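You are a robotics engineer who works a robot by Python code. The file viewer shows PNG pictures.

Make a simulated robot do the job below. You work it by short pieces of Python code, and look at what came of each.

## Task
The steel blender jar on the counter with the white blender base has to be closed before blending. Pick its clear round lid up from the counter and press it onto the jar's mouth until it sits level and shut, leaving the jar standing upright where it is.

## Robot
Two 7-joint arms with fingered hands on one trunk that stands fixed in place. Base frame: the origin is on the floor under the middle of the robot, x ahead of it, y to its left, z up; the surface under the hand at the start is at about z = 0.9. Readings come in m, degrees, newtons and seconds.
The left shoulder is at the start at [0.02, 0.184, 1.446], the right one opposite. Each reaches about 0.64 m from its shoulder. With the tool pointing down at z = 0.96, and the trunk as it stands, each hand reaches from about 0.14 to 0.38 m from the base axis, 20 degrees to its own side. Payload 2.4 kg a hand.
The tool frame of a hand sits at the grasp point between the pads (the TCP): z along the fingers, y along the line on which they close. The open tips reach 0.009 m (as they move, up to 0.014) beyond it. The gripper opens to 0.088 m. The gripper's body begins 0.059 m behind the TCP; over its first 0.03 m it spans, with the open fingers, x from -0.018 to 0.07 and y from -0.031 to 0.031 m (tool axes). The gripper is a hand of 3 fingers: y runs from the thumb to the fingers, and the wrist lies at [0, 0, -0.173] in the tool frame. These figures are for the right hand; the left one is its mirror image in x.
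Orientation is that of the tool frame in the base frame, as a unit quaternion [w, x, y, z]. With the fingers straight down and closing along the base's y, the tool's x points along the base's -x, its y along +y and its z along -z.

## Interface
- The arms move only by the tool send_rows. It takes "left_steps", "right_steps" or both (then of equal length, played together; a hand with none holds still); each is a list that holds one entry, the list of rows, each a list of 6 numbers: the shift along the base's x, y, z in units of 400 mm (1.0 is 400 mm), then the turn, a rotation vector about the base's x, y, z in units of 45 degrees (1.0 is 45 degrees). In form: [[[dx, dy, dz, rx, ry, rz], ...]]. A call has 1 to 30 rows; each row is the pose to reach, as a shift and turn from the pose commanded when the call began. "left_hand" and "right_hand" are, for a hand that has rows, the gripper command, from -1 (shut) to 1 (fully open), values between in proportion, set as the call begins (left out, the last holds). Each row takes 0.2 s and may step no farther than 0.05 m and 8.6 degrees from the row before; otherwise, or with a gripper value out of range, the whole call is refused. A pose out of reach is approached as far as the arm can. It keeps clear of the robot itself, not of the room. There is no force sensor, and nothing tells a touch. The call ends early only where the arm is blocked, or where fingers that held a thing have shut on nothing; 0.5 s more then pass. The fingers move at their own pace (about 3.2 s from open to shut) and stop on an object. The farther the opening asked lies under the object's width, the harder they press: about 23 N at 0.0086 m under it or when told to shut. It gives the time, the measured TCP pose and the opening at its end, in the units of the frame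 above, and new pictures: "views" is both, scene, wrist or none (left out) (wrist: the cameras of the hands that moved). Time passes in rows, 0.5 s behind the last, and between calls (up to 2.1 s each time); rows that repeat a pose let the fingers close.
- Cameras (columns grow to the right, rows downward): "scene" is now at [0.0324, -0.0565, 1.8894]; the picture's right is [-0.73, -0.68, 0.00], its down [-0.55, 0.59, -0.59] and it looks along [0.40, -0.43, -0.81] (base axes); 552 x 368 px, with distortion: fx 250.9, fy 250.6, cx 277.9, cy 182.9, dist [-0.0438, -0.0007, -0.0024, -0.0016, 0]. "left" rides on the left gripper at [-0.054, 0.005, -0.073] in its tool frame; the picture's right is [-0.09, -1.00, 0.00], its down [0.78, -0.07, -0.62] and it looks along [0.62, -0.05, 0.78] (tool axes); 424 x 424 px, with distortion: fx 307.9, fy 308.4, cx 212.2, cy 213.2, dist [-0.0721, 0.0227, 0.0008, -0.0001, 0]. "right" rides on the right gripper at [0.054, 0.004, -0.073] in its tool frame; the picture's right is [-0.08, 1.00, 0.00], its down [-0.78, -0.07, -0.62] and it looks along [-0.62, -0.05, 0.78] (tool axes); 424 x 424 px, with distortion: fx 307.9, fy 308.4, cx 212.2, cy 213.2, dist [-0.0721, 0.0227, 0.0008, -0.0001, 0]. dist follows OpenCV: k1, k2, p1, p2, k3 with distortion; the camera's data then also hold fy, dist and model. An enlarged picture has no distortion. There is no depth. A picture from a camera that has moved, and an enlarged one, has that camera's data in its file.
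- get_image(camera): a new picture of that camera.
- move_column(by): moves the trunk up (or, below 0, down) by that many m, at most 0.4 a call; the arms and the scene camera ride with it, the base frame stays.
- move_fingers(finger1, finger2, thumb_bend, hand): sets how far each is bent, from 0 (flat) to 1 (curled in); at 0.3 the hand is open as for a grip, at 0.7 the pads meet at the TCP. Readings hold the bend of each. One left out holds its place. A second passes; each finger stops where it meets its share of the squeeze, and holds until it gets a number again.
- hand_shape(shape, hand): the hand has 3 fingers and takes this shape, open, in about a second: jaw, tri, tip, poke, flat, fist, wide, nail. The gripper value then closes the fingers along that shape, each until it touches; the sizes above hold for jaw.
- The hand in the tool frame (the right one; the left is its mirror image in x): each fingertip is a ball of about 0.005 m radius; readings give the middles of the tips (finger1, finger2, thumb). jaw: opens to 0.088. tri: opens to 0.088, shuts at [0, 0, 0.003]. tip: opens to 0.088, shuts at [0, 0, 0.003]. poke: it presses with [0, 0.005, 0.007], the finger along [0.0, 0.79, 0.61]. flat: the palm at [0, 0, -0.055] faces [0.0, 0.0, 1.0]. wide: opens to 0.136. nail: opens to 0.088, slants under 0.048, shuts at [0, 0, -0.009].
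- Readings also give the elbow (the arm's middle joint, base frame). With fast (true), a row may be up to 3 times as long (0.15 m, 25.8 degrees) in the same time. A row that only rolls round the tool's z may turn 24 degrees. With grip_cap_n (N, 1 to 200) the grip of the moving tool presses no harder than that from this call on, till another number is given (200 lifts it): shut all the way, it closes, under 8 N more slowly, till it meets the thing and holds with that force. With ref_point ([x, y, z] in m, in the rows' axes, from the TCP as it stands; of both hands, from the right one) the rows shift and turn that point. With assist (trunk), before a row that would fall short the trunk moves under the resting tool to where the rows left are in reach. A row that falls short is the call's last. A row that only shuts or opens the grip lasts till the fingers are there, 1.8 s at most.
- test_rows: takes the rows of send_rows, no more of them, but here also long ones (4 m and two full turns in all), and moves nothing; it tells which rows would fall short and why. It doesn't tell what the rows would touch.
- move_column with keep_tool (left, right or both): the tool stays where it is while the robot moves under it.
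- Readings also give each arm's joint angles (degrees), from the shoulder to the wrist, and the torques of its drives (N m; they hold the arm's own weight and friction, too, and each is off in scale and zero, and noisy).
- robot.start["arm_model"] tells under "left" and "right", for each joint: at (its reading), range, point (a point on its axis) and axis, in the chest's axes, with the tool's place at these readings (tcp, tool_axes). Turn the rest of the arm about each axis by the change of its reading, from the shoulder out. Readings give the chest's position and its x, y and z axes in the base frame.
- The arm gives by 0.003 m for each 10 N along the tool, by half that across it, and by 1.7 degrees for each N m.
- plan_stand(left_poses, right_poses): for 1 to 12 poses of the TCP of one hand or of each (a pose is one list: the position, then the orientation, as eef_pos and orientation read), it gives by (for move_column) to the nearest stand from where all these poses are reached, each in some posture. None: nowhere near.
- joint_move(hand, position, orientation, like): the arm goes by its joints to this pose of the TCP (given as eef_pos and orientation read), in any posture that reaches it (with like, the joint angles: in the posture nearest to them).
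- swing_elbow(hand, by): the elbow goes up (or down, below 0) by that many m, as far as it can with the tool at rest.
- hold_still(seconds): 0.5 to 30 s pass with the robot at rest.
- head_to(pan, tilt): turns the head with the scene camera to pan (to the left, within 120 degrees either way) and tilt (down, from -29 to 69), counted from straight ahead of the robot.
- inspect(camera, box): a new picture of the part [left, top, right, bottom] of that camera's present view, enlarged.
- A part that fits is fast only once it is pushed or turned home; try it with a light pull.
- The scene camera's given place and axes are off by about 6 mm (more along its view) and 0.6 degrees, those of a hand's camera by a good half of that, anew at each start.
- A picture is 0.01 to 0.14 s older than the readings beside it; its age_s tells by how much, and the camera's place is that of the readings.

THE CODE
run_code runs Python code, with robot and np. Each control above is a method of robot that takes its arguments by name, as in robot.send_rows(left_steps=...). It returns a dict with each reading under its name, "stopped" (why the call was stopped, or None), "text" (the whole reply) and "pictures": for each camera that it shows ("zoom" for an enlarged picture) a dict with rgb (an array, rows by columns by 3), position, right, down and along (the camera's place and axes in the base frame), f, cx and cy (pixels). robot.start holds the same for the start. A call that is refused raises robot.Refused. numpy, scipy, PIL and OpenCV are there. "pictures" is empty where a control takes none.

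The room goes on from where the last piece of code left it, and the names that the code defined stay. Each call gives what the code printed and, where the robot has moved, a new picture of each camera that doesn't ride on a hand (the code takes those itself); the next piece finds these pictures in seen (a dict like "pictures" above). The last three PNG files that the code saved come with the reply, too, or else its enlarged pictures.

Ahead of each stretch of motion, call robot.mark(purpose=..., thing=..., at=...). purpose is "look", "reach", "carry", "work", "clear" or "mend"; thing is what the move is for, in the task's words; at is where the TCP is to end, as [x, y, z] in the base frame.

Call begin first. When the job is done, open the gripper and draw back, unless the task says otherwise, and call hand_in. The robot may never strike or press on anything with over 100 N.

Request:
begin()

```text
The code runs in /workdir/runs/start0.
clock: 0.0
left_eef_pos: [0.2747, -0.0224, 1.1761]
left_orientation: [0.0, 0.0, 1.0, 0.0]
left_opening: 0.0879
left_shape: jaw
left_bend: [0.3, 0.3, 0.3]
left_fingertips: [[-0.0082, 0.0487, 0.0032], [0.0078, 0.0491, 0.0029], [0.0001, -0.0495, 0.0023]]
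left_joint angles: [99.3, 0.3, 56.8, 98.0, 95.8, 56.2, 3.1]
left_joint torques: [6.96, 2.33, 2.63, -0.41, -0.05, -0.11, 0.0]
left_elbow: [0.2599, 0.1637, 1.4717]
right_eef_pos: [0.1091, -0.451, 1.1969]
right_orientation: [0.0, 0.0, 1.0, 0.0]
right_opening: 0.0879
right_shape: jaw
right_bend: [0.3, 0.3, 0.3]
right_fingertips: [[0.0082, 0.0487, 0.0041], [-0.0084, 0.0495, 0.0043], [0.0, -0.0501, 0.0029]]
right_joint angles: [117.3, 29.3, -63.0, 115.0, -98.8, 44.3, -44.6]
right_joint torques: [3.75, -2.21, -1.89, -0.24, -0.03, 0.01, 0.01]
right_elbow: [0.2011, -0.3236, 1.5267]
trunk travel left (down, up): [-0.659, 0.171]
chest position: [0.0003, -0.0001, 1.4463]
chest axes: [[1.0, 0.0002, -0.0002], [-0.0002, 1.0, 0.0001], [0.0002, -0.0001, 1.0]]
head pan, tilt: [-47.3, 54.0]
at 0 s; pictures: scene
```

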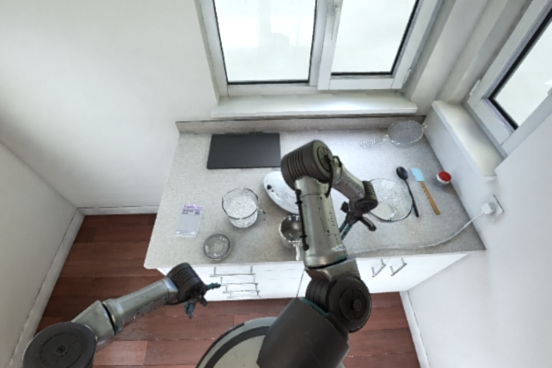

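```python
from PIL import Image
import json
print({k:v for k,v in robot.start.items() if k not in('pictures','text')})
p=robot.start['pictures']['scene']; print({k:v for k,v in p.items() if k!='rgb'})
def save(p,name,s=1):
    im=Image.fromarray(np.asarray(p['rgb']).astype(np.uint8))
    if s!=1: im=im.resize((int(im.width*s),int(im.height*s)),Image.LANCZOS)
    im.save(name)
z=robot.inspect(camera='scene',box=[160,140,400,300]); save(z['pictures']['zoom'],'a.png'); print(z['pictures']['zoom']['rgb'].shape)
r=robot.get_image(camera='right'); save(r['pictures']['right'],'r.png',2)
l=robot.get_image(camera='left'); save(l['pictures']['left'],'l.png',2)
```

```text
{'stopped': None, 'clock': 0.0, 'left_eef_pos': [0.2747, -0.0224, 1.1761], 'left_orientation': [0.0, 0.0, 1.0, 0.0], 'left_opening': 0.0879, 'left_shape': 'jaw', 'left_bend': [0.3, 0.3, 0.3], 'left_fingertips': [[-0.0082, 0.0487, 0.0032], [0.0078, 0.0491, 0.0029], [0.0001, -0.0495, 0.0023]], 'left_joint angles': [99.3, 0.3, 56.8, 98.0, 95.8, 56.2, 3.1], 'left_joint torques': [6.96, 2.33, 2.63, -0.41, -0.05, -0.11, 0.0], 'left_elbow': [0.2599, 0.1637, 1.4717], 'right_eef_pos': [0.1091, -0.451, 1.1969], 'right_orientation': [0.0, 0.0, 1.0, 0.0], 'right_opening': 0.0879, 'right_shape': 'jaw', 'right_bend': [0.3, 0.3, 0.3], 'right_fingertips': [[0.0082, 0.0487, 0.0041], [-0.0084, 0.0495, 0.0043], [0.0, -0.0501, 0.0029]], 'right_joint angles': [117.3, 29.3, -63.0, 115.0, -98.8, 44.3, -44.6], 'right_joint torques': [3.75, -2.21, -1.89, -0.24, -0.03, 0.01, 0.01], 'right_elbow': [0.2011, -0.3236, 1.5267], 'trunk travel left (down, up)': [-0.659, 0.171], 'chest position': [0.0003, -0.0001, 1.4463], 'chest axes': [[1.0, 0.0002, -0.0002], [-0.0002, 1.0, 0.0001], [0.0002, -0.0001, 1.0]], 'head pan, tilt': [-47.3, 54.0], 'arm_model':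 {'left': {'at': [99.26, 0.32, 56.81, 97.96, 95.83, 56.18, 3.12], 'range': [[-66.0, 170.0], [-23.0, 147.0], [-147.0, 147.0], [2.0, 144.0], [-164.0, 164.0], [-115.0, 115.0], [-172.0, 172.0]], 'point': [[0.0196, 0.1234, 0.0002], [0.0196, 0.1845, 0.0002], [0.0905, 0.1849, 0.0118], [0.2582, 0.164, 0.0246], [0.2809, 0.1025, -0.0125], [0.2743, -0.0221, -0.096], [0.2743, -0.0221, -0.151]], 'axis': [[0.0, -1.0, 0.0001], [-0.1612, 0.0001, 0.9869], [-0.9869, -0.0057, -0.1612], [0.1318, 0.5473, -0.8265], [0.0446, 0.8296, 0.5565], [0.9985, -0.054, 0.0005], [-0.0005, 0.0001, 1.0]], 'slides': [False, False, False, False, False, False, False], 'tcp': [0.2743, -0.0221, -0.2691], 'tool_axes': [[-1.0, -0.0004, -0.0005], [-0.0004, 1.0, -0.0001], [0.0005, -0.0001, -1.0]]}, 'right': {'at': [117.29, 29.3, -62.98, 115.04, -98.79, 44.26, -44.64], 'range': [[-66.0, 170.0], [-23.0, 147.0], [-147.0, 147.0], [2.0, 144.0], [-164.0, 164.0], [-115.0, 115.0], [-172.0, 172.0]], 'point': [[0.0196, -0.123, 0.0003], [0.0196, -0.1841, 0.0003], [0.0753, -0.2192, 0.029], [0.2003, -0.3215, 0.0802], [0.1821, -0.3768, 0.0324], [0.1085, -0.4514, -0.0752], [0.1085, -0.4514, -0.1302]], 'axis': [[0.0, -1.0, 0.0001], [0.4588, -0.0001, -0.8886], [0.7749, -0.4893, 0.4002], [0.6062, 0.3961, -0.6896], [-0.4901, -0.4968, -0.7162], [0.7116, -0.7026, 0.0004], [0.0004, -0.0002, -1.0]], 'slides': [False, False, False, False, False, False, False], 'tcp': [0.1086, -0.4515, -0.2483], 'tool_axes': [[-1.0, -0.0002, -0.0004], [-0.0002, 1.0, -0.0002], [0.0004, -0.0002, -1.0]]}}}
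{'position': array([ 0.0324, -0.0565,  1.8894]), 'right': array([-7.343e-01, -6.788e-01,  1.000e-04]), 'down': array([-0.549 ,  0.5938, -0.5882]), 'along': array([ 0.3993, -0.432 , -0.8087]), 'f': 250.9, 'cx': 277.9, 'cy': 182.9, 'fy': 250.6, 'dist': array([-0.0438, -0.0007, -0.0024, -0.0016,  0.    ]), 'model': 'radial', 'age_s': 0.046}
(372, 552, 3)
at 0 s; pictures: a.png, r.png, l.png
```

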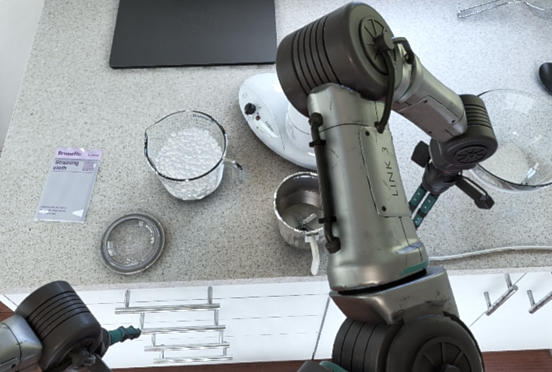

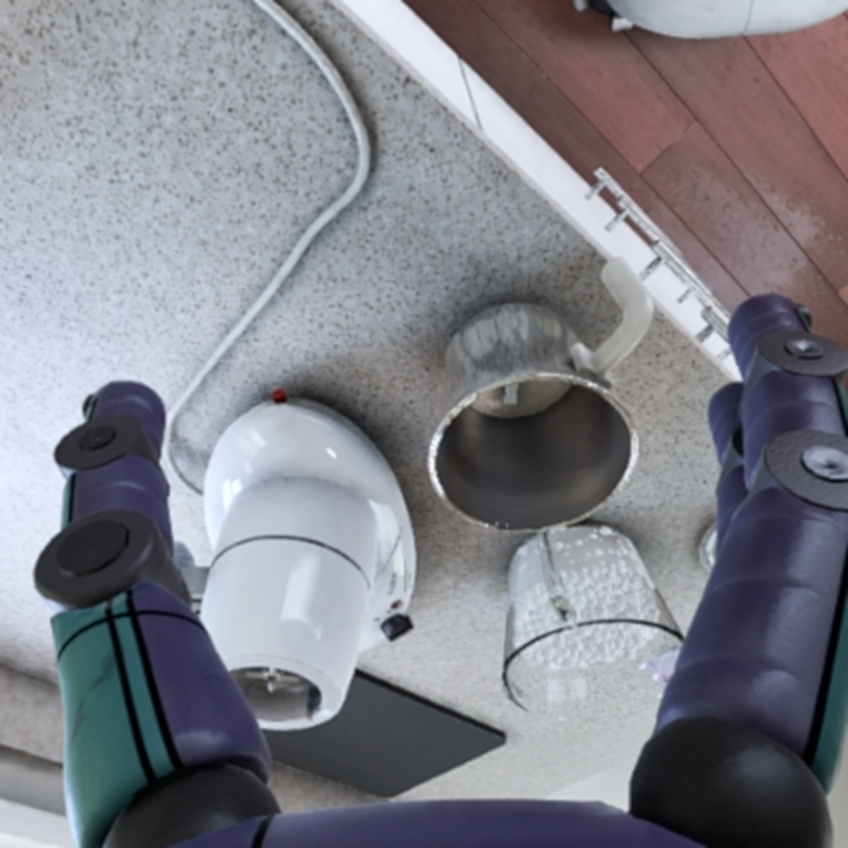

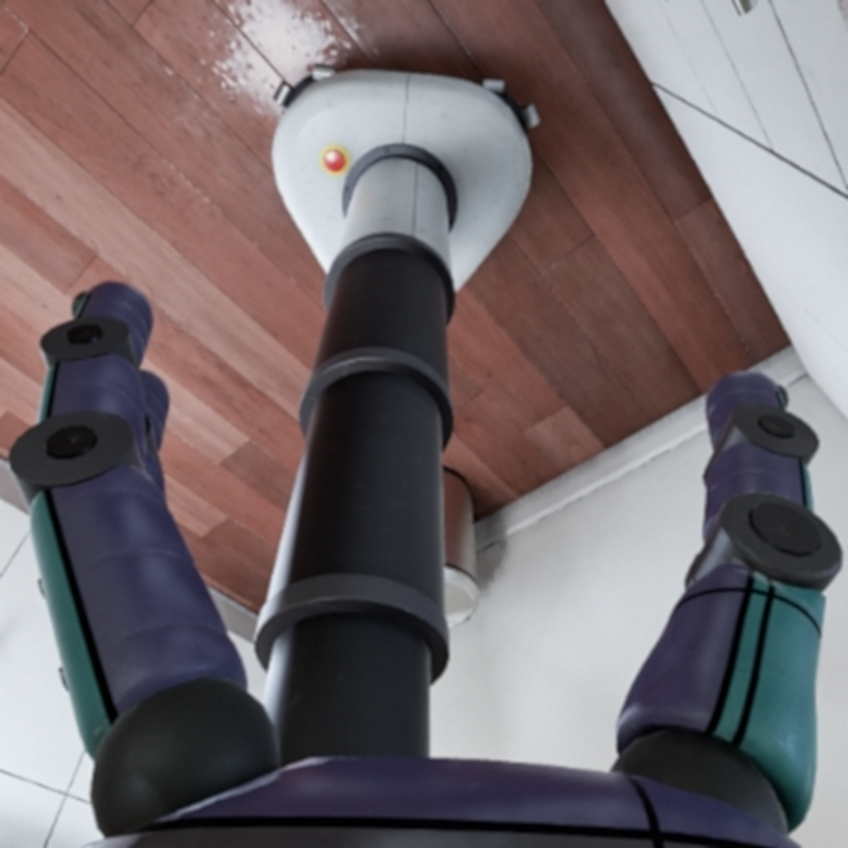

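```python
import cv2
def ray(p,u,v):
    f=p['f']; fy=p.get('fy',f)
    if p.get('dist') is not None:
        K=np.array([[f,0,p['cx']],[0,fy,p['cy']],[0,0,1]])
        x,y=cv2.undistortPoints(np.array([[[u,v]]],float),K,np.array(p['dist'],float))[0,0]
    else: x,y=(u-p['cx'])/f,(v-p['cy'])/fy
    d=np.array(p['along'])+x*np.array(p['right'])+y*np.array(p['down'])
    return np.array(p['position']),d/np.linalg.norm(d)
def onz(p,u,v,z):
    o,d=ray(p,u,v); return o+d*(z-o[2])/d[2]
def proj(p,P):
    P=np.atleast_2d(P)-np.array(p['position'])
    X=np.stack([P@p['right'],P@p['down'],P@p['along']],1)
    f=p['f']; fy=p.get('fy',f)
    K=np.array([[f,0,p['cx']],[0,fy,p['cy']],[0,0,1]])
    d=p.get('dist'); d=np.zeros(5) if d is None else np.array(d,float)
    return cv2.projectPoints(X,np.zeros(3),np.zeros(3),K,d)[0][:,0]
zl=robot.inspect(camera='scene',box=[187,226,247,266])['pictures']['zoom']; save(zl,'a.png',2)
zj=robot.inspect(camera='scene',box=[255,208,339,264])['pictures']['zoom']; save(zj,'b.png',2)
zr=robot.inspect(camera='right',box=[195,120,345,270])['pictures']['zoom']; save(zr,'c.png',2)
r0=r['pictures']['right']
for q in (zl,zj,zr,r0): print({k:v for k,v in q.items() if k!='rgb'},q['rgb'].shape)
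print(onz(p,217,246,0.91),onz(p,291,229,1.0))
```

```text
{'position': array([ 0.0324, -0.0565,  1.8894]), 'right': array([-7.343e-01, -6.788e-01,  1.000e-04]), 'down': array([-0.549 ,  0.5938, -0.5882]), 'along': array([ 0.3993, -0.432 , -0.8087]), 'f': 2275.6, 'cx': 832.6, 'cy': -392.3, 'age_s': 0.046} (372, 552, 3)
{'position': array([ 0.0324, -0.0565,  1.8894]), 'right': array([-7.343e-01, -6.788e-01,  1.000e-04]), 'down': array([-0.549 ,  0.5938, -0.5882]), 'along': array([ 0.3993, -0.432 , -0.8087]), 'f': 1632.5, 'cx': 149.8, 'cy': -162.8, 'age_s': 0.046} (372, 552, 3)
{'position': array([ 0.0552, -0.448 ,  1.2709]), 'right': array([8.490e-02, 9.964e-01, 8.000e-04]), 'down': array([ 0.7803, -0.067 ,  0.6219]), 'along': array([ 0.6197, -0.0522, -0.7831]), 'f': 854.6, 'cx': 48.0, 'cy': 263.8, 'age_s': 0.021} (424, 424, 3)
{'position': array([ 0.0552, -0.448 ,  1.2709]), 'right': array([8.490e-02, 9.964e-01, 8.000e-04]), 'down': array([ 0.7803, -0.067 ,  0.6219]), 'along': array([ 0.6197, -0.0522, -0.7831]), 'f': 307.9, 'cx': 212.2, 'cy': 213.2, 'fy': 308.4, 'dist': array([-0.0721,  0.0227,  0.0008, -0.0001,  0.    ]), 'model': 'radial', 'age_s': 0.021} (424, 424, 3)
[ 0.48149099 -0.17492505  0.91      ] [ 0.28402645 -0.40363108  1.        ]
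at 0 s; pictures: a.png, b.png, c.png
```

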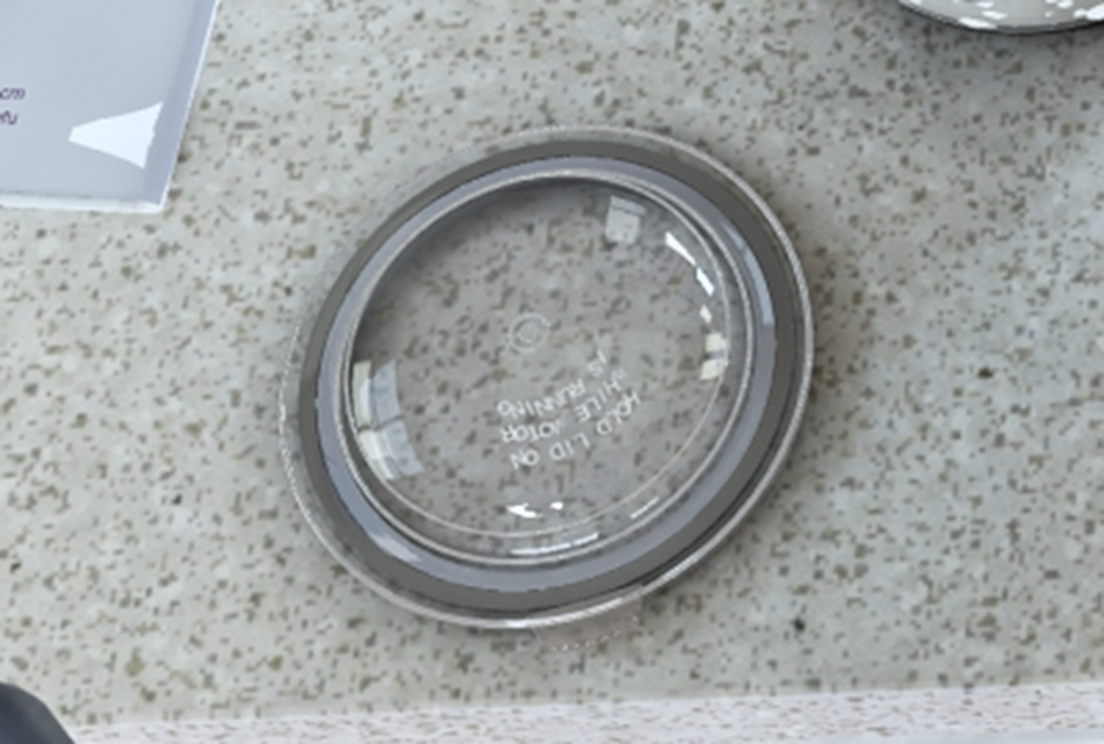

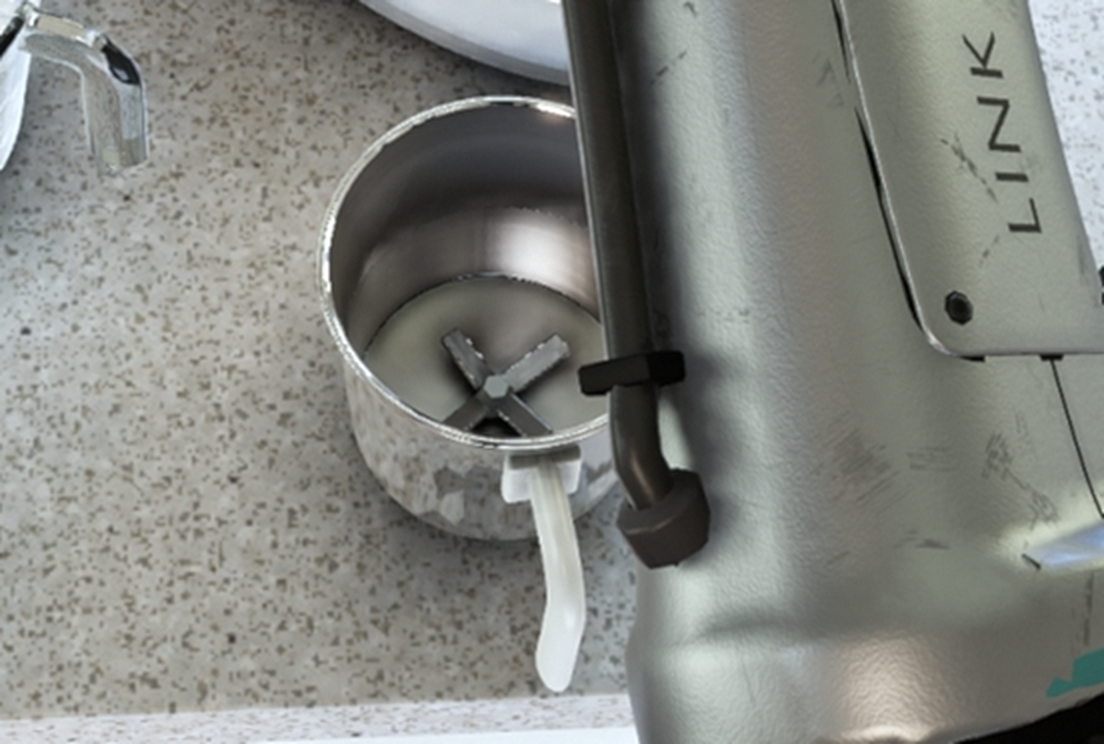

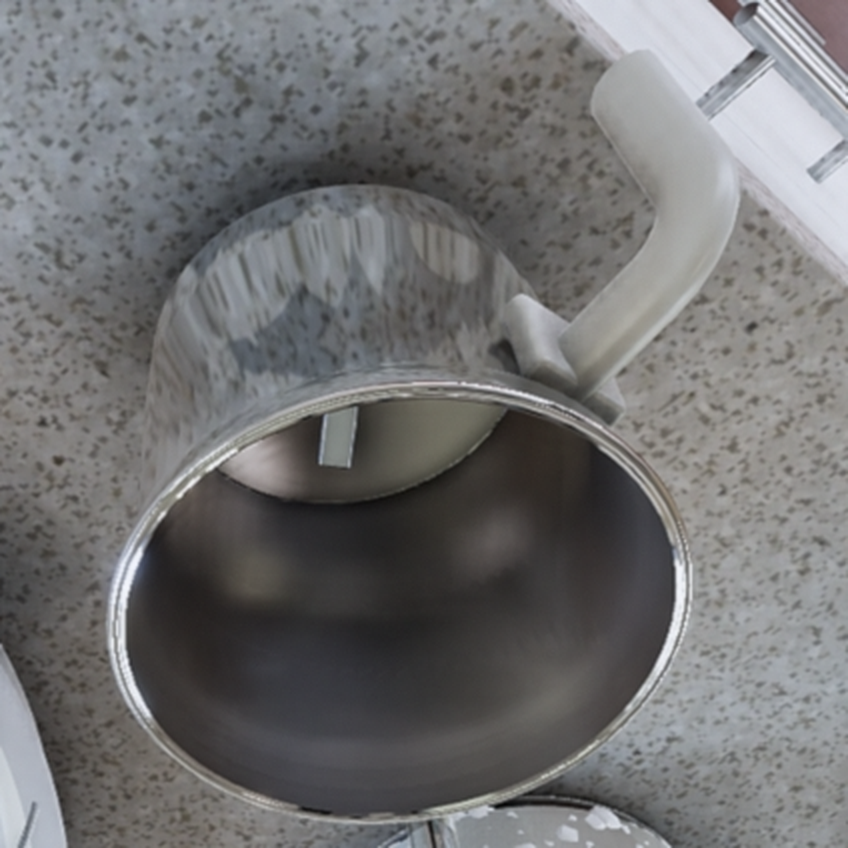

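```python
from scipy.optimize import least_squares
from PIL import ImageDraw
def U(pts,s=2): return (np.array(pts,float)+0.5)/s-0.5
ptsr=U([(108,620),(124,550),(200,452),(300,398),(420,380),(520,393),(620,441),(692,580),(660,688),(560,778),(380,824),(250,800),(150,730)])
ptss=U([(321,270),(340,187),(400,126),(490,97),(560,103),(335,335),(380,397),(450,438),(520,449),(590,433)])
def circ(c,r,n=200):
    t=np.linspace(0,2*np.pi,n); return np.stack([c[0]+r*np.cos(t),c[1]+r*np.sin(t),np.full(n,c[2])],1)
def res(x,obs):
    out=[]
    for q,pts in obs:
        for u,v in pts:
            P=onz(q,u,v,x[2]); out.append(np.hypot(*(P[:2]-x[:2]))-x[3])
    return np.array(out)
s=least_squares(res,[0.28,-0.4,1.0,0.055],args=([(zr,ptsr),(zj,ptss)],)); print(s.x,np.round(s.fun*1000,1))
def fitz(q,pts,z):
    s=least_squares(lambda x:res([x[0],x[1],z,x[2]],[(q,pts)]) if False else res(np.array([x[0],x[1],z,x[2]]),[(q,pts)]),list(onz(q,*np.mean(pts,0),z)[:2])+[0.05]); return np.round(s.x,4),round(float(np.std(s.fun))*1000,2)
for z in (0.98,1.0,1.02,1.04): print(z,fitz(zr,ptsr,z),fitz(zj,ptss,z))
lo=U([(280,420),(310,290),(400,185),(500,135),(600,124),(720,160),(795,240),(816,340),(780,480),(700,565),(520,630),(400,605),(310,520)])
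li=U([(345,400),(375,285),(460,200),(570,172),(680,205),(750,320),(720,450),(640,530),(530,563),(400,520)])
for z in (0.9,0.91,0.92): print(z,fitz(zl,lo,z),fitz(zl,li,z))
# triangulate some common features
def tri(obs):
    A=np.zeros((3,3));b=np.zeros(3)
    for q,(u,v) in obs:
        o,d=ray(q,u,v); M=np.eye(3)-np.outer(d,d); A+=M;b+=M@o
    P=np.linalg.solve(A,b)
    return P,[float(np.linalg.norm(np.cross(P-ray(q,*uv)[0],ray(q,*uv)[1]))) for q,uv in obs]
print(tri([(zr,U((620,80))),(zj,U((555,680)))]))
def ortho(q,x0,x1,y0,y1,z,mm=0.5):
    xs=np.arange(x1,x0,-mm/1000); ys=np.arange(y1,y0,-mm/1000)
    Y,X=np.meshgrid(ys,xs); P=np.stack([X.ravel(),Y.ravel(),np.full(X.size,z)],1)
    uv=proj(q,P).reshape(X.shape+(2,)).astype(np.float32)
    return cv2.remap(np.asarray(q['rgb']).astype(np.uint8),uv[...,0],uv[...,1],cv2.INTER_CUBIC)
a=ortho(zr,0.2,0.45,-0.45,-0.22,0.9); b=ortho(zj,0.2,0.45,-0.45,-0.22,0.9)
Image.fromarray(np.hstack([a,b])).save('a.png')
zr2=robot.inspect(camera='right',box=[320,235,400,315])['pictures']['zoom']; save(zr2,'c.png',2)
```

```text
[ 0.27259804 -0.40602399  1.02851194  0.05545195] [ 2.5  1.7  0.9 -0.4 -2.6 -4.1 -4.9 -4.3 -1.6  1.4  3.4  3.3  2.9 -0.4
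 -1.9 -3.7 -4.3 -3.8  1.5  3.1  4.1  4.2  3. ]
0.98 (array([ 0.3193, -0.4014,  0.0664]), 0.87) (array([ 0.2831, -0.4225,  0.0584]), 0.34)
1.0 (array([ 0.3011, -0.4046,  0.0619]), 0.81) (array([ 0.2776, -0.4145,  0.0571]), 0.33)
1.02 (array([ 0.283 , -0.4078,  0.0573]), 0.75) (array([ 0.2721, -0.4064,  0.0558]), 0.33)
1.04 (array([ 0.2648, -0.411 ,  0.0527]), 0.69) (array([ 0.2666, -0.3984,  0.0545]), 0.32)
0.9 (array([ 0.4874, -0.1757,  0.0603]), 0.36) (array([ 0.4887, -0.1762,  0.0463]), 0.52)
0.91 (array([ 0.4828, -0.1745,  0.0597]), 0.35) (array([ 0.4841, -0.175 ,  0.0458]), 0.52)
0.92 (array([ 0.4782, -0.1733,  0.0591]), 0.35) (array([ 0.4795, -0.1738,  0.0453]), 0.51)
(array([ 0.20452302, -0.35041325,  0.93730644]), [0.006305883351703668, 0.006305883351703685])
at 0 s; pictures: a.png, c.png
```

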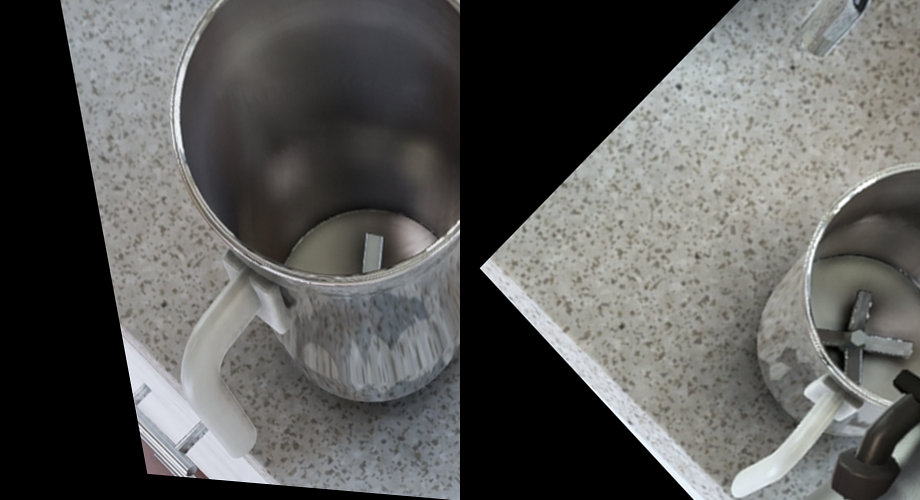

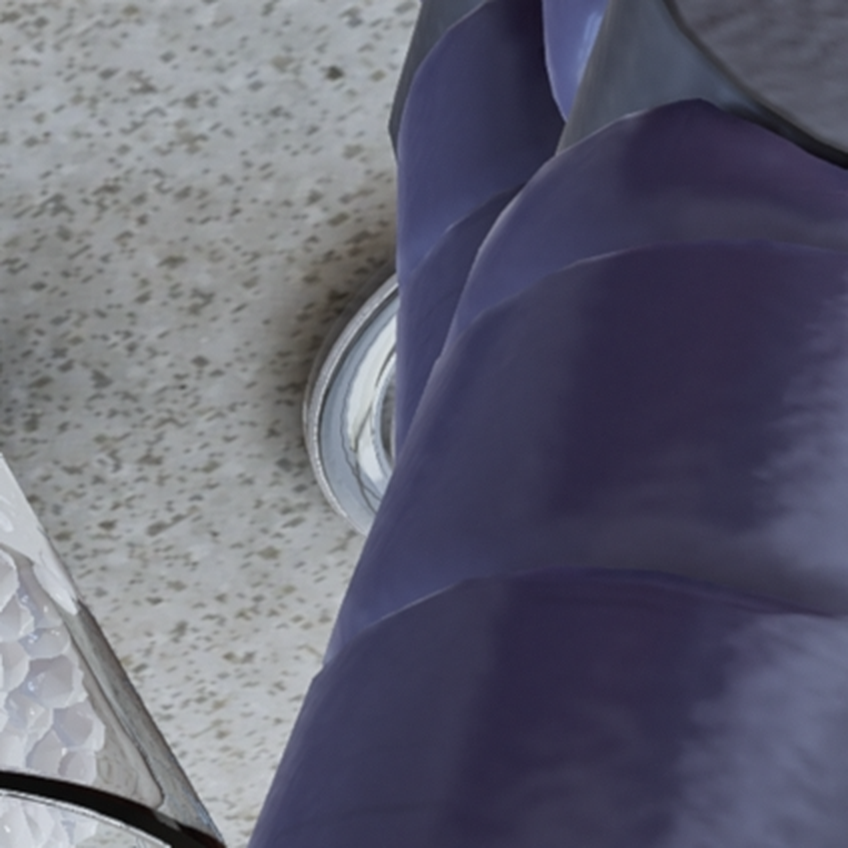

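```python
zp=robot.inspect(camera='scene',box=[195,175,291,239])['pictures']['zoom']; save(zp,'a.png',2)
zp2=robot.inspect(camera='right',box=[240,250,360,370])['pictures']['zoom']; save(zp2,'b.png',2)
for z in (0.92,0.93,0.94,0.95): print(z,onz(zl,*U((528,332)),z))
from scipy.spatial.transform import Rotation as Rot
R0=np.array([[-1,0,0],[0,1,0],[0,0,-1]],float)
def Rt(yaw,tilt): return Rot.from_euler('z',yaw,degrees=True).as_matrix()@Rot.from_euler('y',-tilt,degrees=True).as_matrix()@R0
def quat(R):
    x,y,z,w=Rot.from_matrix(R).as_quat(); return [float(w),float(x),float(y),float(z)]
def Rq(q): return Rot.from_quat([q[1],q[2],q[3],q[0]]).as_matrix()
print(Rt(0,10)[:,2])
for tilt in (0,3,5,8,12,20):
    o=robot.plan_stand(right_poses=[[0.483,-0.175,0.908]+quat(Rt(0,tilt)),[0.478,-0.175,0.96]+quat(Rt(0,tilt)),[0.273,-0.408,1.03]+quat(Rt(-30,tilt)),[0.273,-0.408,1.10]+quat(Rt(-30,tilt))])
    print(tilt,o['text'][:400])
```

```text
0.92 [ 0.48835405 -0.17520802  0.92      ]
0.93 [ 0.48365059 -0.17398347  0.93      ]
0.94 [ 0.47894712 -0.17275891  0.94      ]
0.95 [ 0.47424366 -0.17153436  0.95      ]
[ 0.17364818  0.         -0.98480775]
0 by: None
3 by: None
5 by: None
8 by: None
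12 by: -0.3
20 by: -0.3
at 0 s; pictures: scene, a.png, b.png
```

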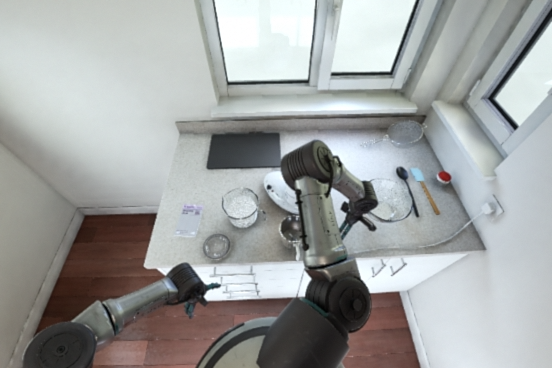

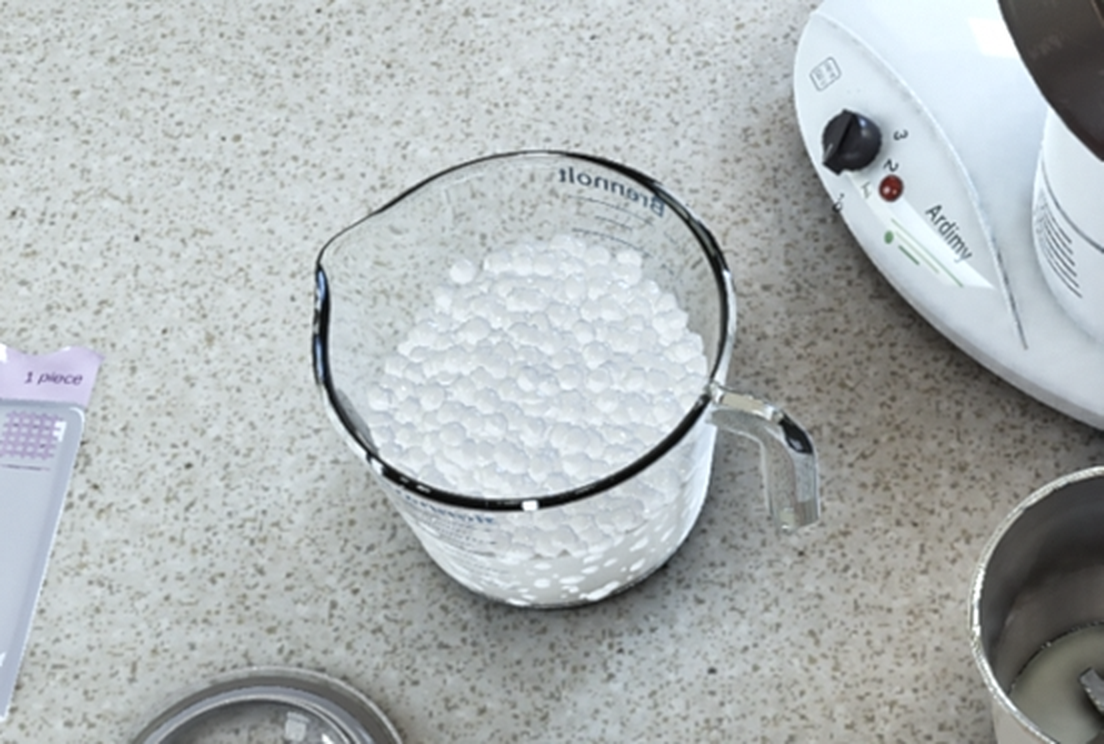

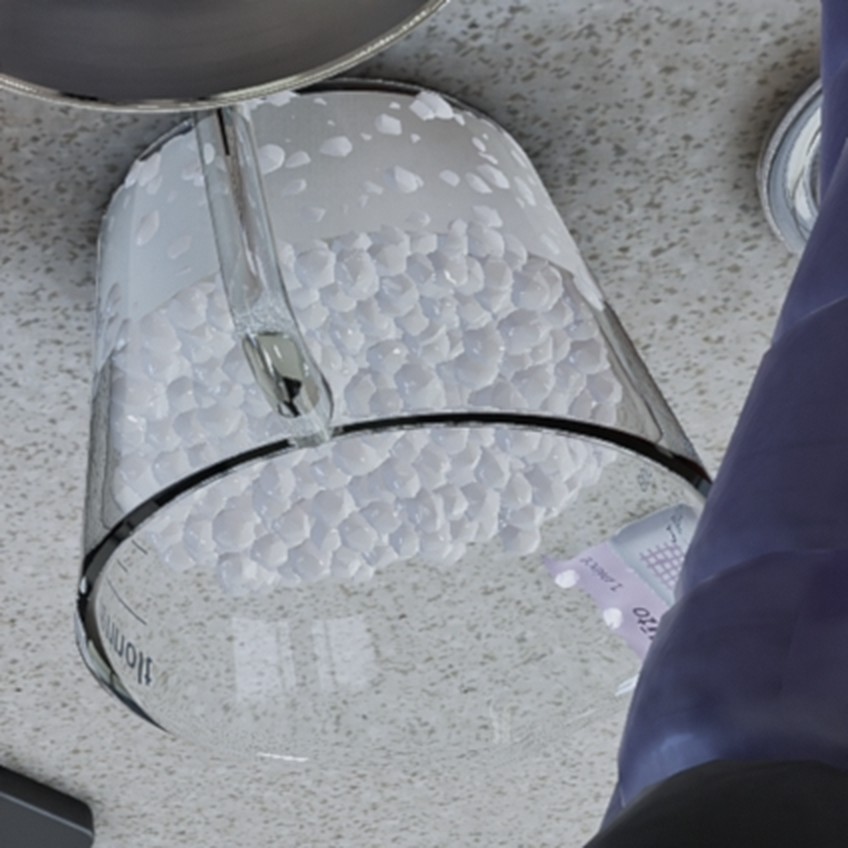

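```python
pa=U([(315,360),(345,445),(430,495),(530,510),(640,475),(715,385),(735,290),(670,190),(550,150),(440,172)])
pb=U([(75,610),(110,530),(220,465),(340,425),(480,412),(600,428),(700,470),(120,700),(280,758)])
s2=least_squares(res,[0.48,-0.33,1.03,0.07],args=([(zp,pa),(zp2,pb)],)); print(s2.x,np.round(s2.fun*1000,1))
# speckle matching
zr3=robot.inspect(camera='right',box=[285,160,385,260])['pictures']['zoom']
zr4=robot.inspect(camera='right',box=[280,220,380,320])['pictures']['zoom']
zs3=robot.inspect(camera='scene',box=[205,210,297,271])['pictures']['zoom']
def hp(a):
    g=cv2.cvtColor(a,cv2.COLOR_RGB2GRAY).astype(np.float32); return cv2.GaussianBlur(g,(0,0),1.5)-cv2.GaussianBlur(g,(0,0),8)
def match(qa,qb,c,z,h=0.02,m=0.03):
    a=hp(ortho(qa,c[0]-h,c[0]+h,c[1]-h,c[1]+h,z)); b=hp(ortho(qb,c[0]-h-m,c[0]+h+m,c[1]-h-m,c[1]+h+m,z))
    cc=cv2.matchTemplate(b,a,cv2.TM_CCOEFF_NORMED); i,j=np.unravel_index(cc.argmax(),cc.shape)
    di=dj=0
    if 0<i<cc.shape[0]-1 and 0<j<cc.shape[1]-1:
        di=0.5*(cc[i-1,j]-cc[i+1,j])/(cc[i-1,j]-2*cc[i,j]+cc[i+1,j]); dj=0.5*(cc[i,j-1]-cc[i,j+1])/(cc[i,j-1]-2*cc[i,j]+cc[i,j+1])
    return np.array([m-(i+di)*0.0005,m-(j+dj)*0.0005]),float(cc.max())
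for q,c in [(zr3,(0.32,-0.29)),(zr3,(0.36,-0.28)),(zr4,(0.40,-0.27)),(zr4,(0.44,-0.27))]:
    d,cc=match(q,zs3,c,0.9,h=0.015); 
    P,e=tri([(q,proj(q,[*c,0.9])[0]),(zs3,proj(zs3,[*(c+d),0.9])[0])])
    print(c,d.round(4),round(cc,2),P.round(4),np.round(e,4))
a=ortho(zr4,0.3,0.6,-0.35,-0.1,0.9); b=ortho(zs3,0.3,0.6,-0.35,-0.1,0.9)
Image.fromarray(np.hstack([a,b])).save('a.png')
```

```text
[ 0.50575482 -0.34676942  1.02267085  0.0749793 ] [ 0.4  3.8  2.3  3.5  3.2 -1.3 -1.6 -4.5 -4.8 -3.9  4.7  5.2  1.1 -0.3
 -2.6 -4.8 -5.6  4.1  1.1]
(0.32, -0.29) [-0.0115  0.0011] 0.97 [ 0.3113 -0.2905  0.9053] [0.0048 0.0048]
(0.36, -0.28) [-0.0123  0.0012] 0.93 [ 0.3502 -0.2807  0.9057] [0.0049 0.0049]
(0.4, -0.27) [-0.013   0.0012] 0.95 [ 0.3892 -0.2709  0.906 ] [0.0049 0.0049]
(0.44, -0.27) [-0.0137  0.0014] 0.95 [ 0.4281 -0.2709  0.9062] [0.005 0.005]
at 0 s; pictures: a.png
```

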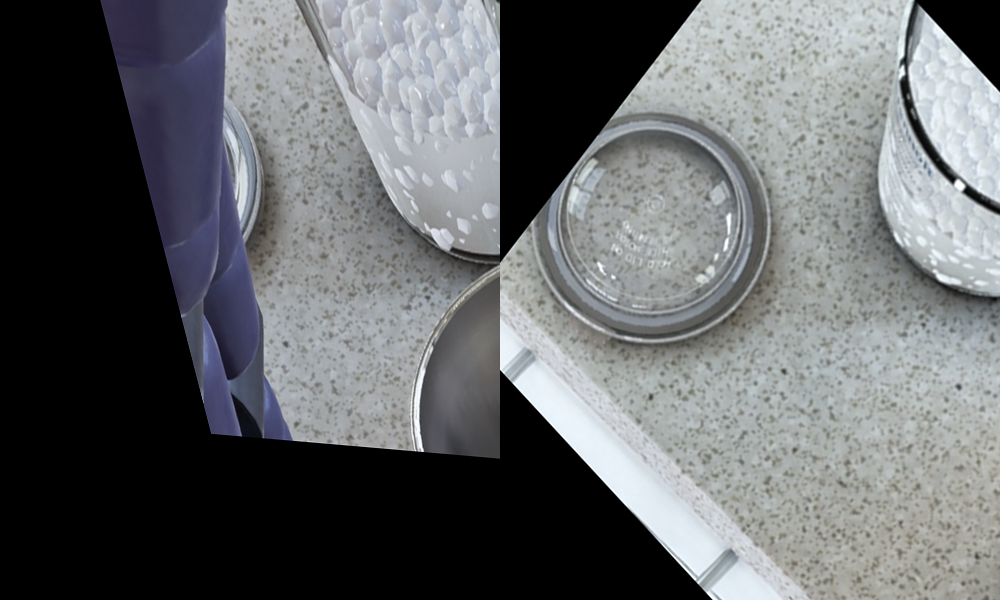

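```python
from scipy.interpolate import CubicSpline, PchipInterpolator
from scipy.spatial.transform import Slerp
cmd=[np.array(robot.start['right_eef_pos']),Rq(robot.start['right_orientation'])]
def mkrows(way,n,start=None,hold=0):
    p0,Rs=start or cmd
    P=np.array([p0]+[w[0] for w in way],float)
    rv=np.array([np.zeros(3)]+[Rot.from_matrix(w[1]@Rs.T).as_rotvec() for w in way])
    d=np.r_[0,np.cumsum(np.maximum(np.linalg.norm(np.diff(P,axis=0),axis=1),0.15*np.linalg.norm(np.diff(rv,axis=0),axis=1))+1e-6)]
    fp=PchipInterpolator(d,P); fr=PchipInterpolator(d,rv)
    t=np.arange(1,n+1)/n; ss=(3*t**2-2*t**3)*d[-1]
    rows=[list(map(float,np.r_[(fp(a)-p0)/0.4,np.degrees(fr(a))/45])) for a in ss]
    return rows+[rows[-1]]*hold
def show(o):
    R=Rq(o['right_orientation'])
    print('stopped',o['stopped'],'pos',o['right_eef_pos'],'z',R[:,2].round(3),'y',R[:,1].round(3),'open',o['right_opening'],'\n tips',o['right_fingertips'],o['right_bend'],'\n q',o['right_joint angles'],'tau',o['right_joint torques'],'elbow',o['right_elbow'],'chest',o['chest position'])
def go(way,n,hold=0,**kw):
    rows=mkrows(way,n,hold=hold)
    o=robot.send_rows(right_steps=[rows],**kw)
    cmd[0]=np.array(way[-1][0],float); cmd[1]=way[-1][1]
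    show(o); return o
w1=[([0.26,-0.30,1.15],Rt(0,8)),([0.40,-0.178,1.05],Rt(0,15))]
print(robot.test_rows(right_steps=[mkrows(w1,14)])['text'])
for x in (0.483,0.49,0.495):
  for tilt in (10,12,14,16,18):
    o=robot.plan_stand(right_poses=[[x,-0.175,0.903]+quat(Rt(0,tilt))])
    print(x,tilt,o['text'][:400])
```

```text
every row is in reach
right fingertips at the last pose, as now bent (base frame): [[0.393, -0.13, 1.045], [0.409, -0.13, 1.049], [0.401, -0.229, 1.048]]
0.483 10 by: -0.4
0.483 12 by: -0.4
0.483 14 by: -0.4
0.483 16 by: -0.4
0.483 18 by: -0.4
0.49 10 by: None
0.49 12 by: -0.4
0.49 14 by: -0.4
0.49 16 by: -0.4
0.49 18 by: -0.4
0.495 10 by: None
0.495 12 by: None
0.495 14 by: -0.4
0.495 16 by: -0.4
0.495 18 by: -0.4
at 0 s; pictures: scene
```

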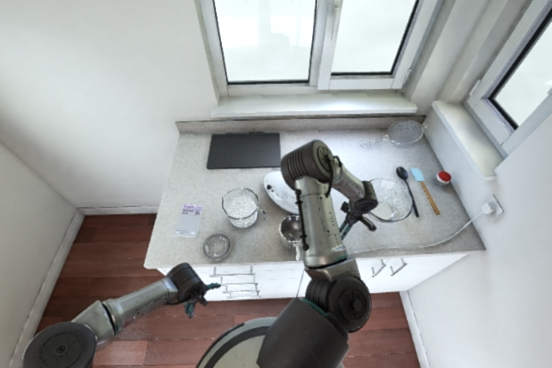

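```python
robot.mark(purpose='reach',thing='clear round lid',at=[0.40,-0.178,1.05])
o=robot.hand_shape(shape='wide',hand='right'); show(o)
w1=[([0.26,-0.30,1.15],Rt(0,7)),([0.40,-0.178,1.05],Rt(0,13))]
o=go(w1,14,views='wrist')
r1=o['pictures']['right']; save(r1,'a.png',2)
```

```text
stopped None pos [0.1091, -0.451, 1.1969] z [ 0.  0. -1.] y [0. 1. 0.] open 0.1334 
 tips [[0.0078, 0.0712, -0.0121], [-0.0082, 0.0709, -0.0126], [0.0, -0.0727, -0.0135]] [0.0, 0.0, 0.0] 
 q [117.3, 29.3, -63.0, 115.0, -98.8, 44.3, -44.6] tau [3.68, -2.19, -1.92, -0.27, -0.02, 0.0, 0.01] elbow [0.2011, -0.3236, 1.5267] chest [0.0003, -0.0001, 1.4463]
stopped None pos [0.3998, -0.1783, 1.0495] z [ 0.219 -0.004 -0.976] y [ 0.002  1.    -0.004] open 0.1358 
 tips [[0.0075, 0.0729, -0.0135], [-0.0082, 0.0731, -0.0132], [0.0002, -0.0733, -0.0145]] [0.0, 0.0, 0.0] 
 q [86.5, 11.7, 20.8, 68.2, -73.6, -17.6, -34.1] tau [7.13, -0.35, 0.66, -0.55, -0.06, 0.12, 0.05] elbow [0.2525, -0.2217, 1.4091] chest [0.0003, -0.0002, 1.4464]
at 4 s; pictures: scene, a.png
```

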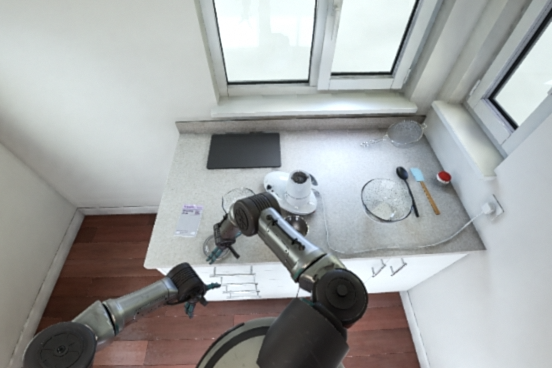

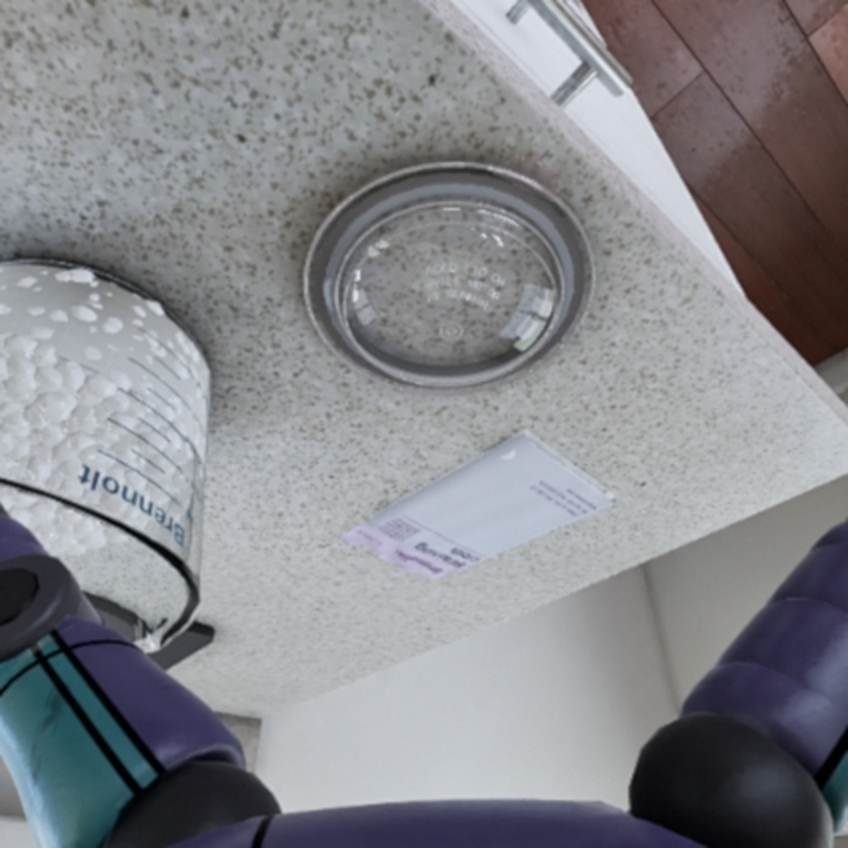

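```python
o1=o
z1=robot.inspect(camera='right',box=[145,58,305,218])['pictures']['zoom']; save(z1,'a.png',2)
z1a=robot.inspect(camera='right',box=[230,70,305,145])['pictures']['zoom']; save(z1a,'b.png',2)
z1b=robot.inspect(camera='right',box=[145,70,220,145])['pictures']['zoom']; save(z1b,'c.png',2)
z1c=robot.inspect(camera='right',box=[0,0,170,170])['pictures']['zoom']
print({k:v for k,v in z1.items() if k!='rgb'})
for c in [(0.42,-0.27),(0.44,-0.27),(0.42,-0.29),(0.47,-0.265)]:
  for q in (zr4,zs3):
    d,cc=match(z1c,q,c,0.9,h=0.012); 
    P,e=tri([(z1c,proj(z1c,[*c,0.9])[0]),(q,proj(q,[*(c+d),0.9])[0])])
    print(c,d.round(4),round(cc,2),P.round(4),np.round(e,4))
```

```text
{'position': array([ 0.3325, -0.1742,  1.1077]), 'right': array([0.0866, 0.9961, 0.0154]), 'down': array([ 0.6245, -0.0663,  0.7782]), 'along': array([ 0.7762, -0.0578, -0.6278]), 'f': 797.1, 'cx': 177.6, 'cy': 411.3, 'age_s': 0.047}
(0.42, -0.27) [ 0.0022 -0.0009] 0.95 [ 0.4209 -0.2707  0.9   ] [0.001 0.001]
(0.42, -0.27) [-0.0112  0.0005] 0.95 [ 0.4129 -0.2683  0.9038] [0.0052 0.0052]
(0.44, -0.27) [ 0.0026 -0.0008] 0.96 [ 0.441  -0.2707  0.9001] [0.0011 0.0011]
(0.44, -0.27) [-0.0112  0.0006] 0.96 [ 0.4276 -0.2646  0.9148] [0.0047 0.0047]
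(0.42, -0.29) [ 0.0021 -0.0012] 0.95 [ 0.4211 -0.2909  0.8997] [0.001 0.001]
(0.42, -0.29) [-0.0111  0.0004] 0.97 [ 0.4142 -0.2892  0.9008] [0.0051 0.0051]
(0.47, -0.265) [ 0.0031 -0.0006] 0.96 [ 0.4712 -0.2657  0.9002] [0.0012 0.0012]
(0.47, -0.265) [-0.0113  0.0008] 0.95 [ 0.451  -0.2567  0.9244] [0.0036 0.0036]
at 4 s; pictures: a.png, b.png, c.png
```

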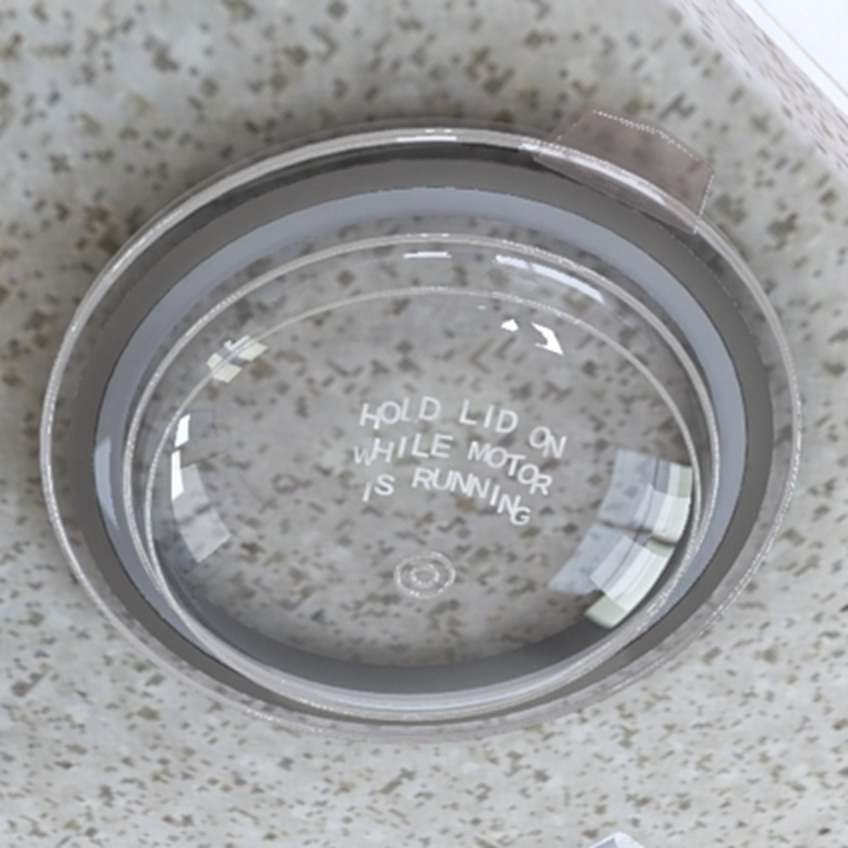

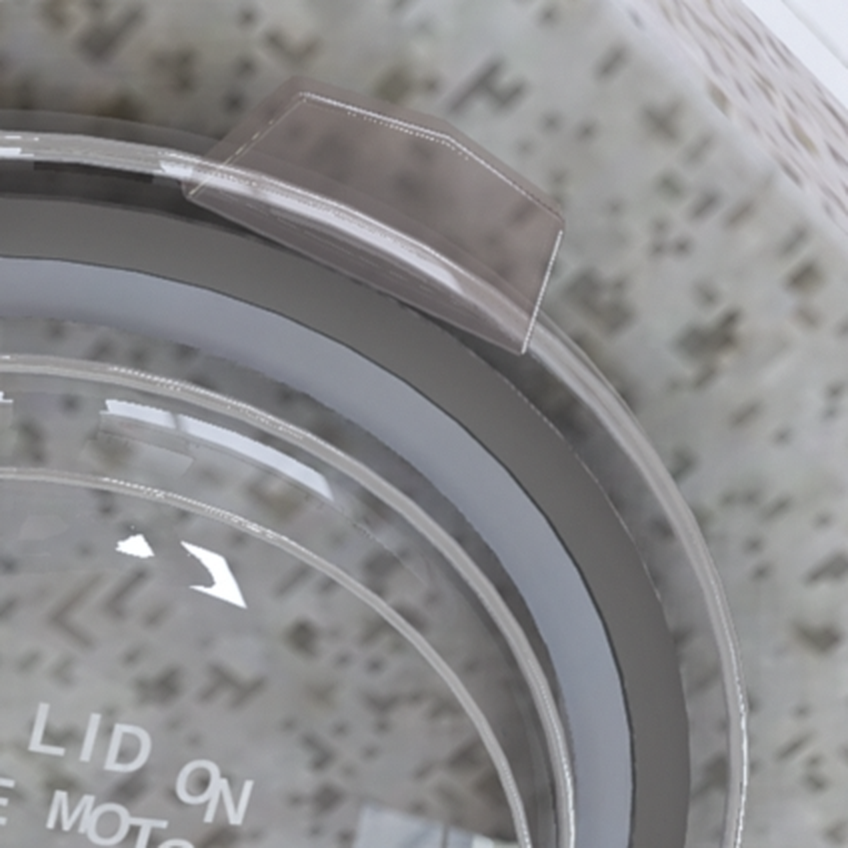

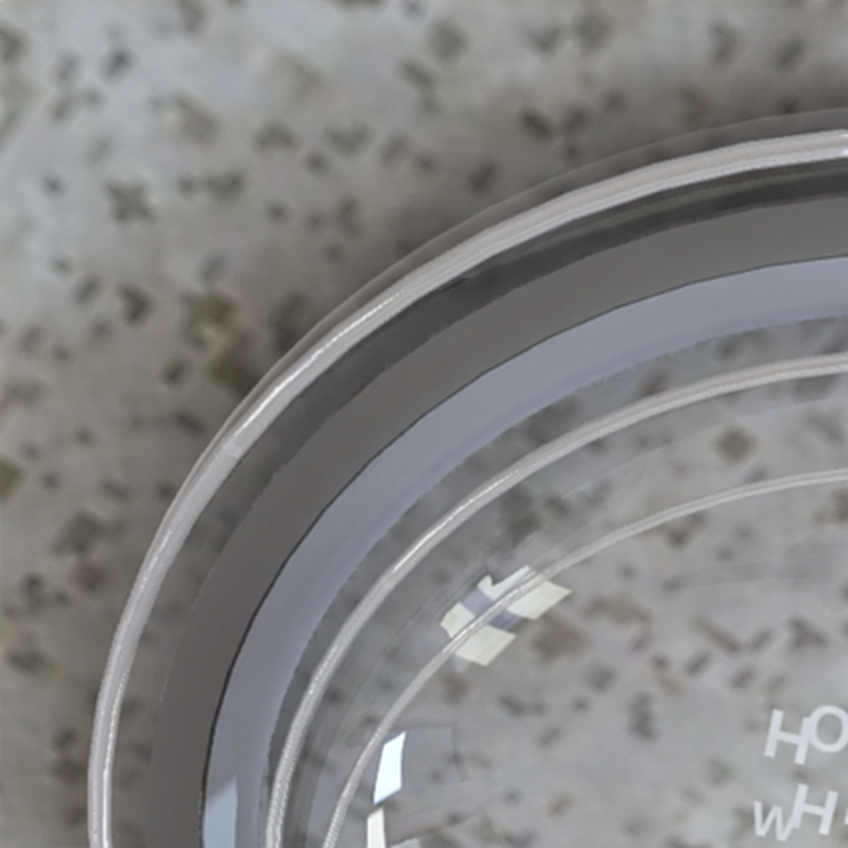

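```python
def shifted(q,d):
    q=dict(q); q['position']=np.array(q['position'])+np.array(d); return q
for c in [(0.44,-0.24),(0.56,-0.22),(0.57,-0.14),(0.415,-0.2),(0.49,-0.255)]:
    print(c,match(z1,zl,c,0.9,h=0.01))
zlc=shifted(zl,[0.0112,-0.0006,0]); zr2c=shifted(zr2,[-0.0031,0.0005,0])
f1=U([(41,460),(62,340),(130,235),(250,157),(420,127),(520,138),(740,268),(785,350),(801,430),(780,540),(690,655),(560,722),(440,738),(300,726),(170,665),(80,572)])
fz2=U([(396,272),(345,325),(315,380),(307,430),(320,480),(345,512)])
for z in (0.905,0.91,0.915,0.92):
    a=fitz(z1,f1,z); print(z,a,fitz(zlc,lo,z),np.round(1000*res(np.array([a[0][0],a[0][1],z,a[0][2]]),[(zr2c,fz2)]),1))
print(tri([(z1,U((424,574))),(zlc,U((528,332)))]))
d1=U([(128,470),(160,360),(280,262),(420,236),(560,260),(670,345),(716,470),(670,605),(560,688),(430,713),(280,688),(165,595)])
d2=U([(149,500),(190,390),(300,310),(430,289),(560,313),(660,390),(697,490),(655,610),(550,690)])
g1=U([(95,470),(140,330),(260,222),(420,187),(580,215),(700,315),(744,450)])
g2=U([(70,470),(115,315),(250,195),(420,158),(600,190),(730,305),(770,440)])
for nm,pp in (('domebase',d1),('d2',d2),('g1',g1),('g2',g2)):
    print(nm,[ (z,fitz(z1,pp,z)) for z in (0.91,0.92)])
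```

```text
(0.44, -0.24) (array([ 0.02786019, -0.0025258 ]), 0.5906013250350952)
(0.56, -0.22) (array([-0.01246957,  0.0013893 ]), 0.9253854751586914)
(0.57, -0.14) (array([-0.01312526,  0.00127681]), 0.9484056234359741)
(0.415, -0.2) (array([0.00582954, 0.02865998]), 0.6915827989578247)
(0.49, -0.255) (array([-0.02445036,  0.01245872]), 0.3184604048728943)
0.905 (array([ 0.4993, -0.1748,  0.0605]), 1.09) (array([ 0.4963, -0.1757,  0.06  ]), 0.35) [-2.6 -2.3 -2.2 -2.3 -2.3 -2.4]
0.91 (array([ 0.4951, -0.1748,  0.059 ]), 1.07) (array([ 0.494 , -0.1751,  0.0597]), 0.35) [2.3 2.5 2.3 1.7 0.9 0.1]
0.915 (array([ 0.491 , -0.1748,  0.0575]), 1.04) (array([ 0.4917, -0.1745,  0.0594]), 0.35) [7.3 7.4 6.9 5.8 4.3 2.9]
0.92 (array([ 0.4869, -0.1748,  0.056 ]), 1.01) (array([ 0.4894, -0.1739,  0.0591]), 0.35) [12.2 12.3 11.5 10.   7.9  5.8]
(array([ 0.49565791, -0.17505705,  0.92851148]), [0.00030059808572913187, 0.00030059808572913447])
domebase [(0.91, (array([ 0.4991, -0.1751,  0.0473]), 0.93)), (0.92, (array([ 0.4906, -0.175 ,  0.0449]), 0.88))]
d2 [(0.91, (array([ 0.5036, -0.1756,  0.0442]), 0.35)), (0.92, (array([ 0.4949, -0.1755,  0.042 ]), 0.33))]
g1 [(0.91, (array([ 0.4944, -0.1754,  0.0501]), 0.35)), (0.92, (array([ 0.4862, -0.1754,  0.0476]), 0.33))]
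g2 [(0.91, (array([ 0.4941, -0.1754,  0.054 ]), 0.29)), (0.92, (array([ 0.4859, -0.1753,  0.0512]), 0.28))]
at 4 s; pictures: none, as the robot has not moved
```

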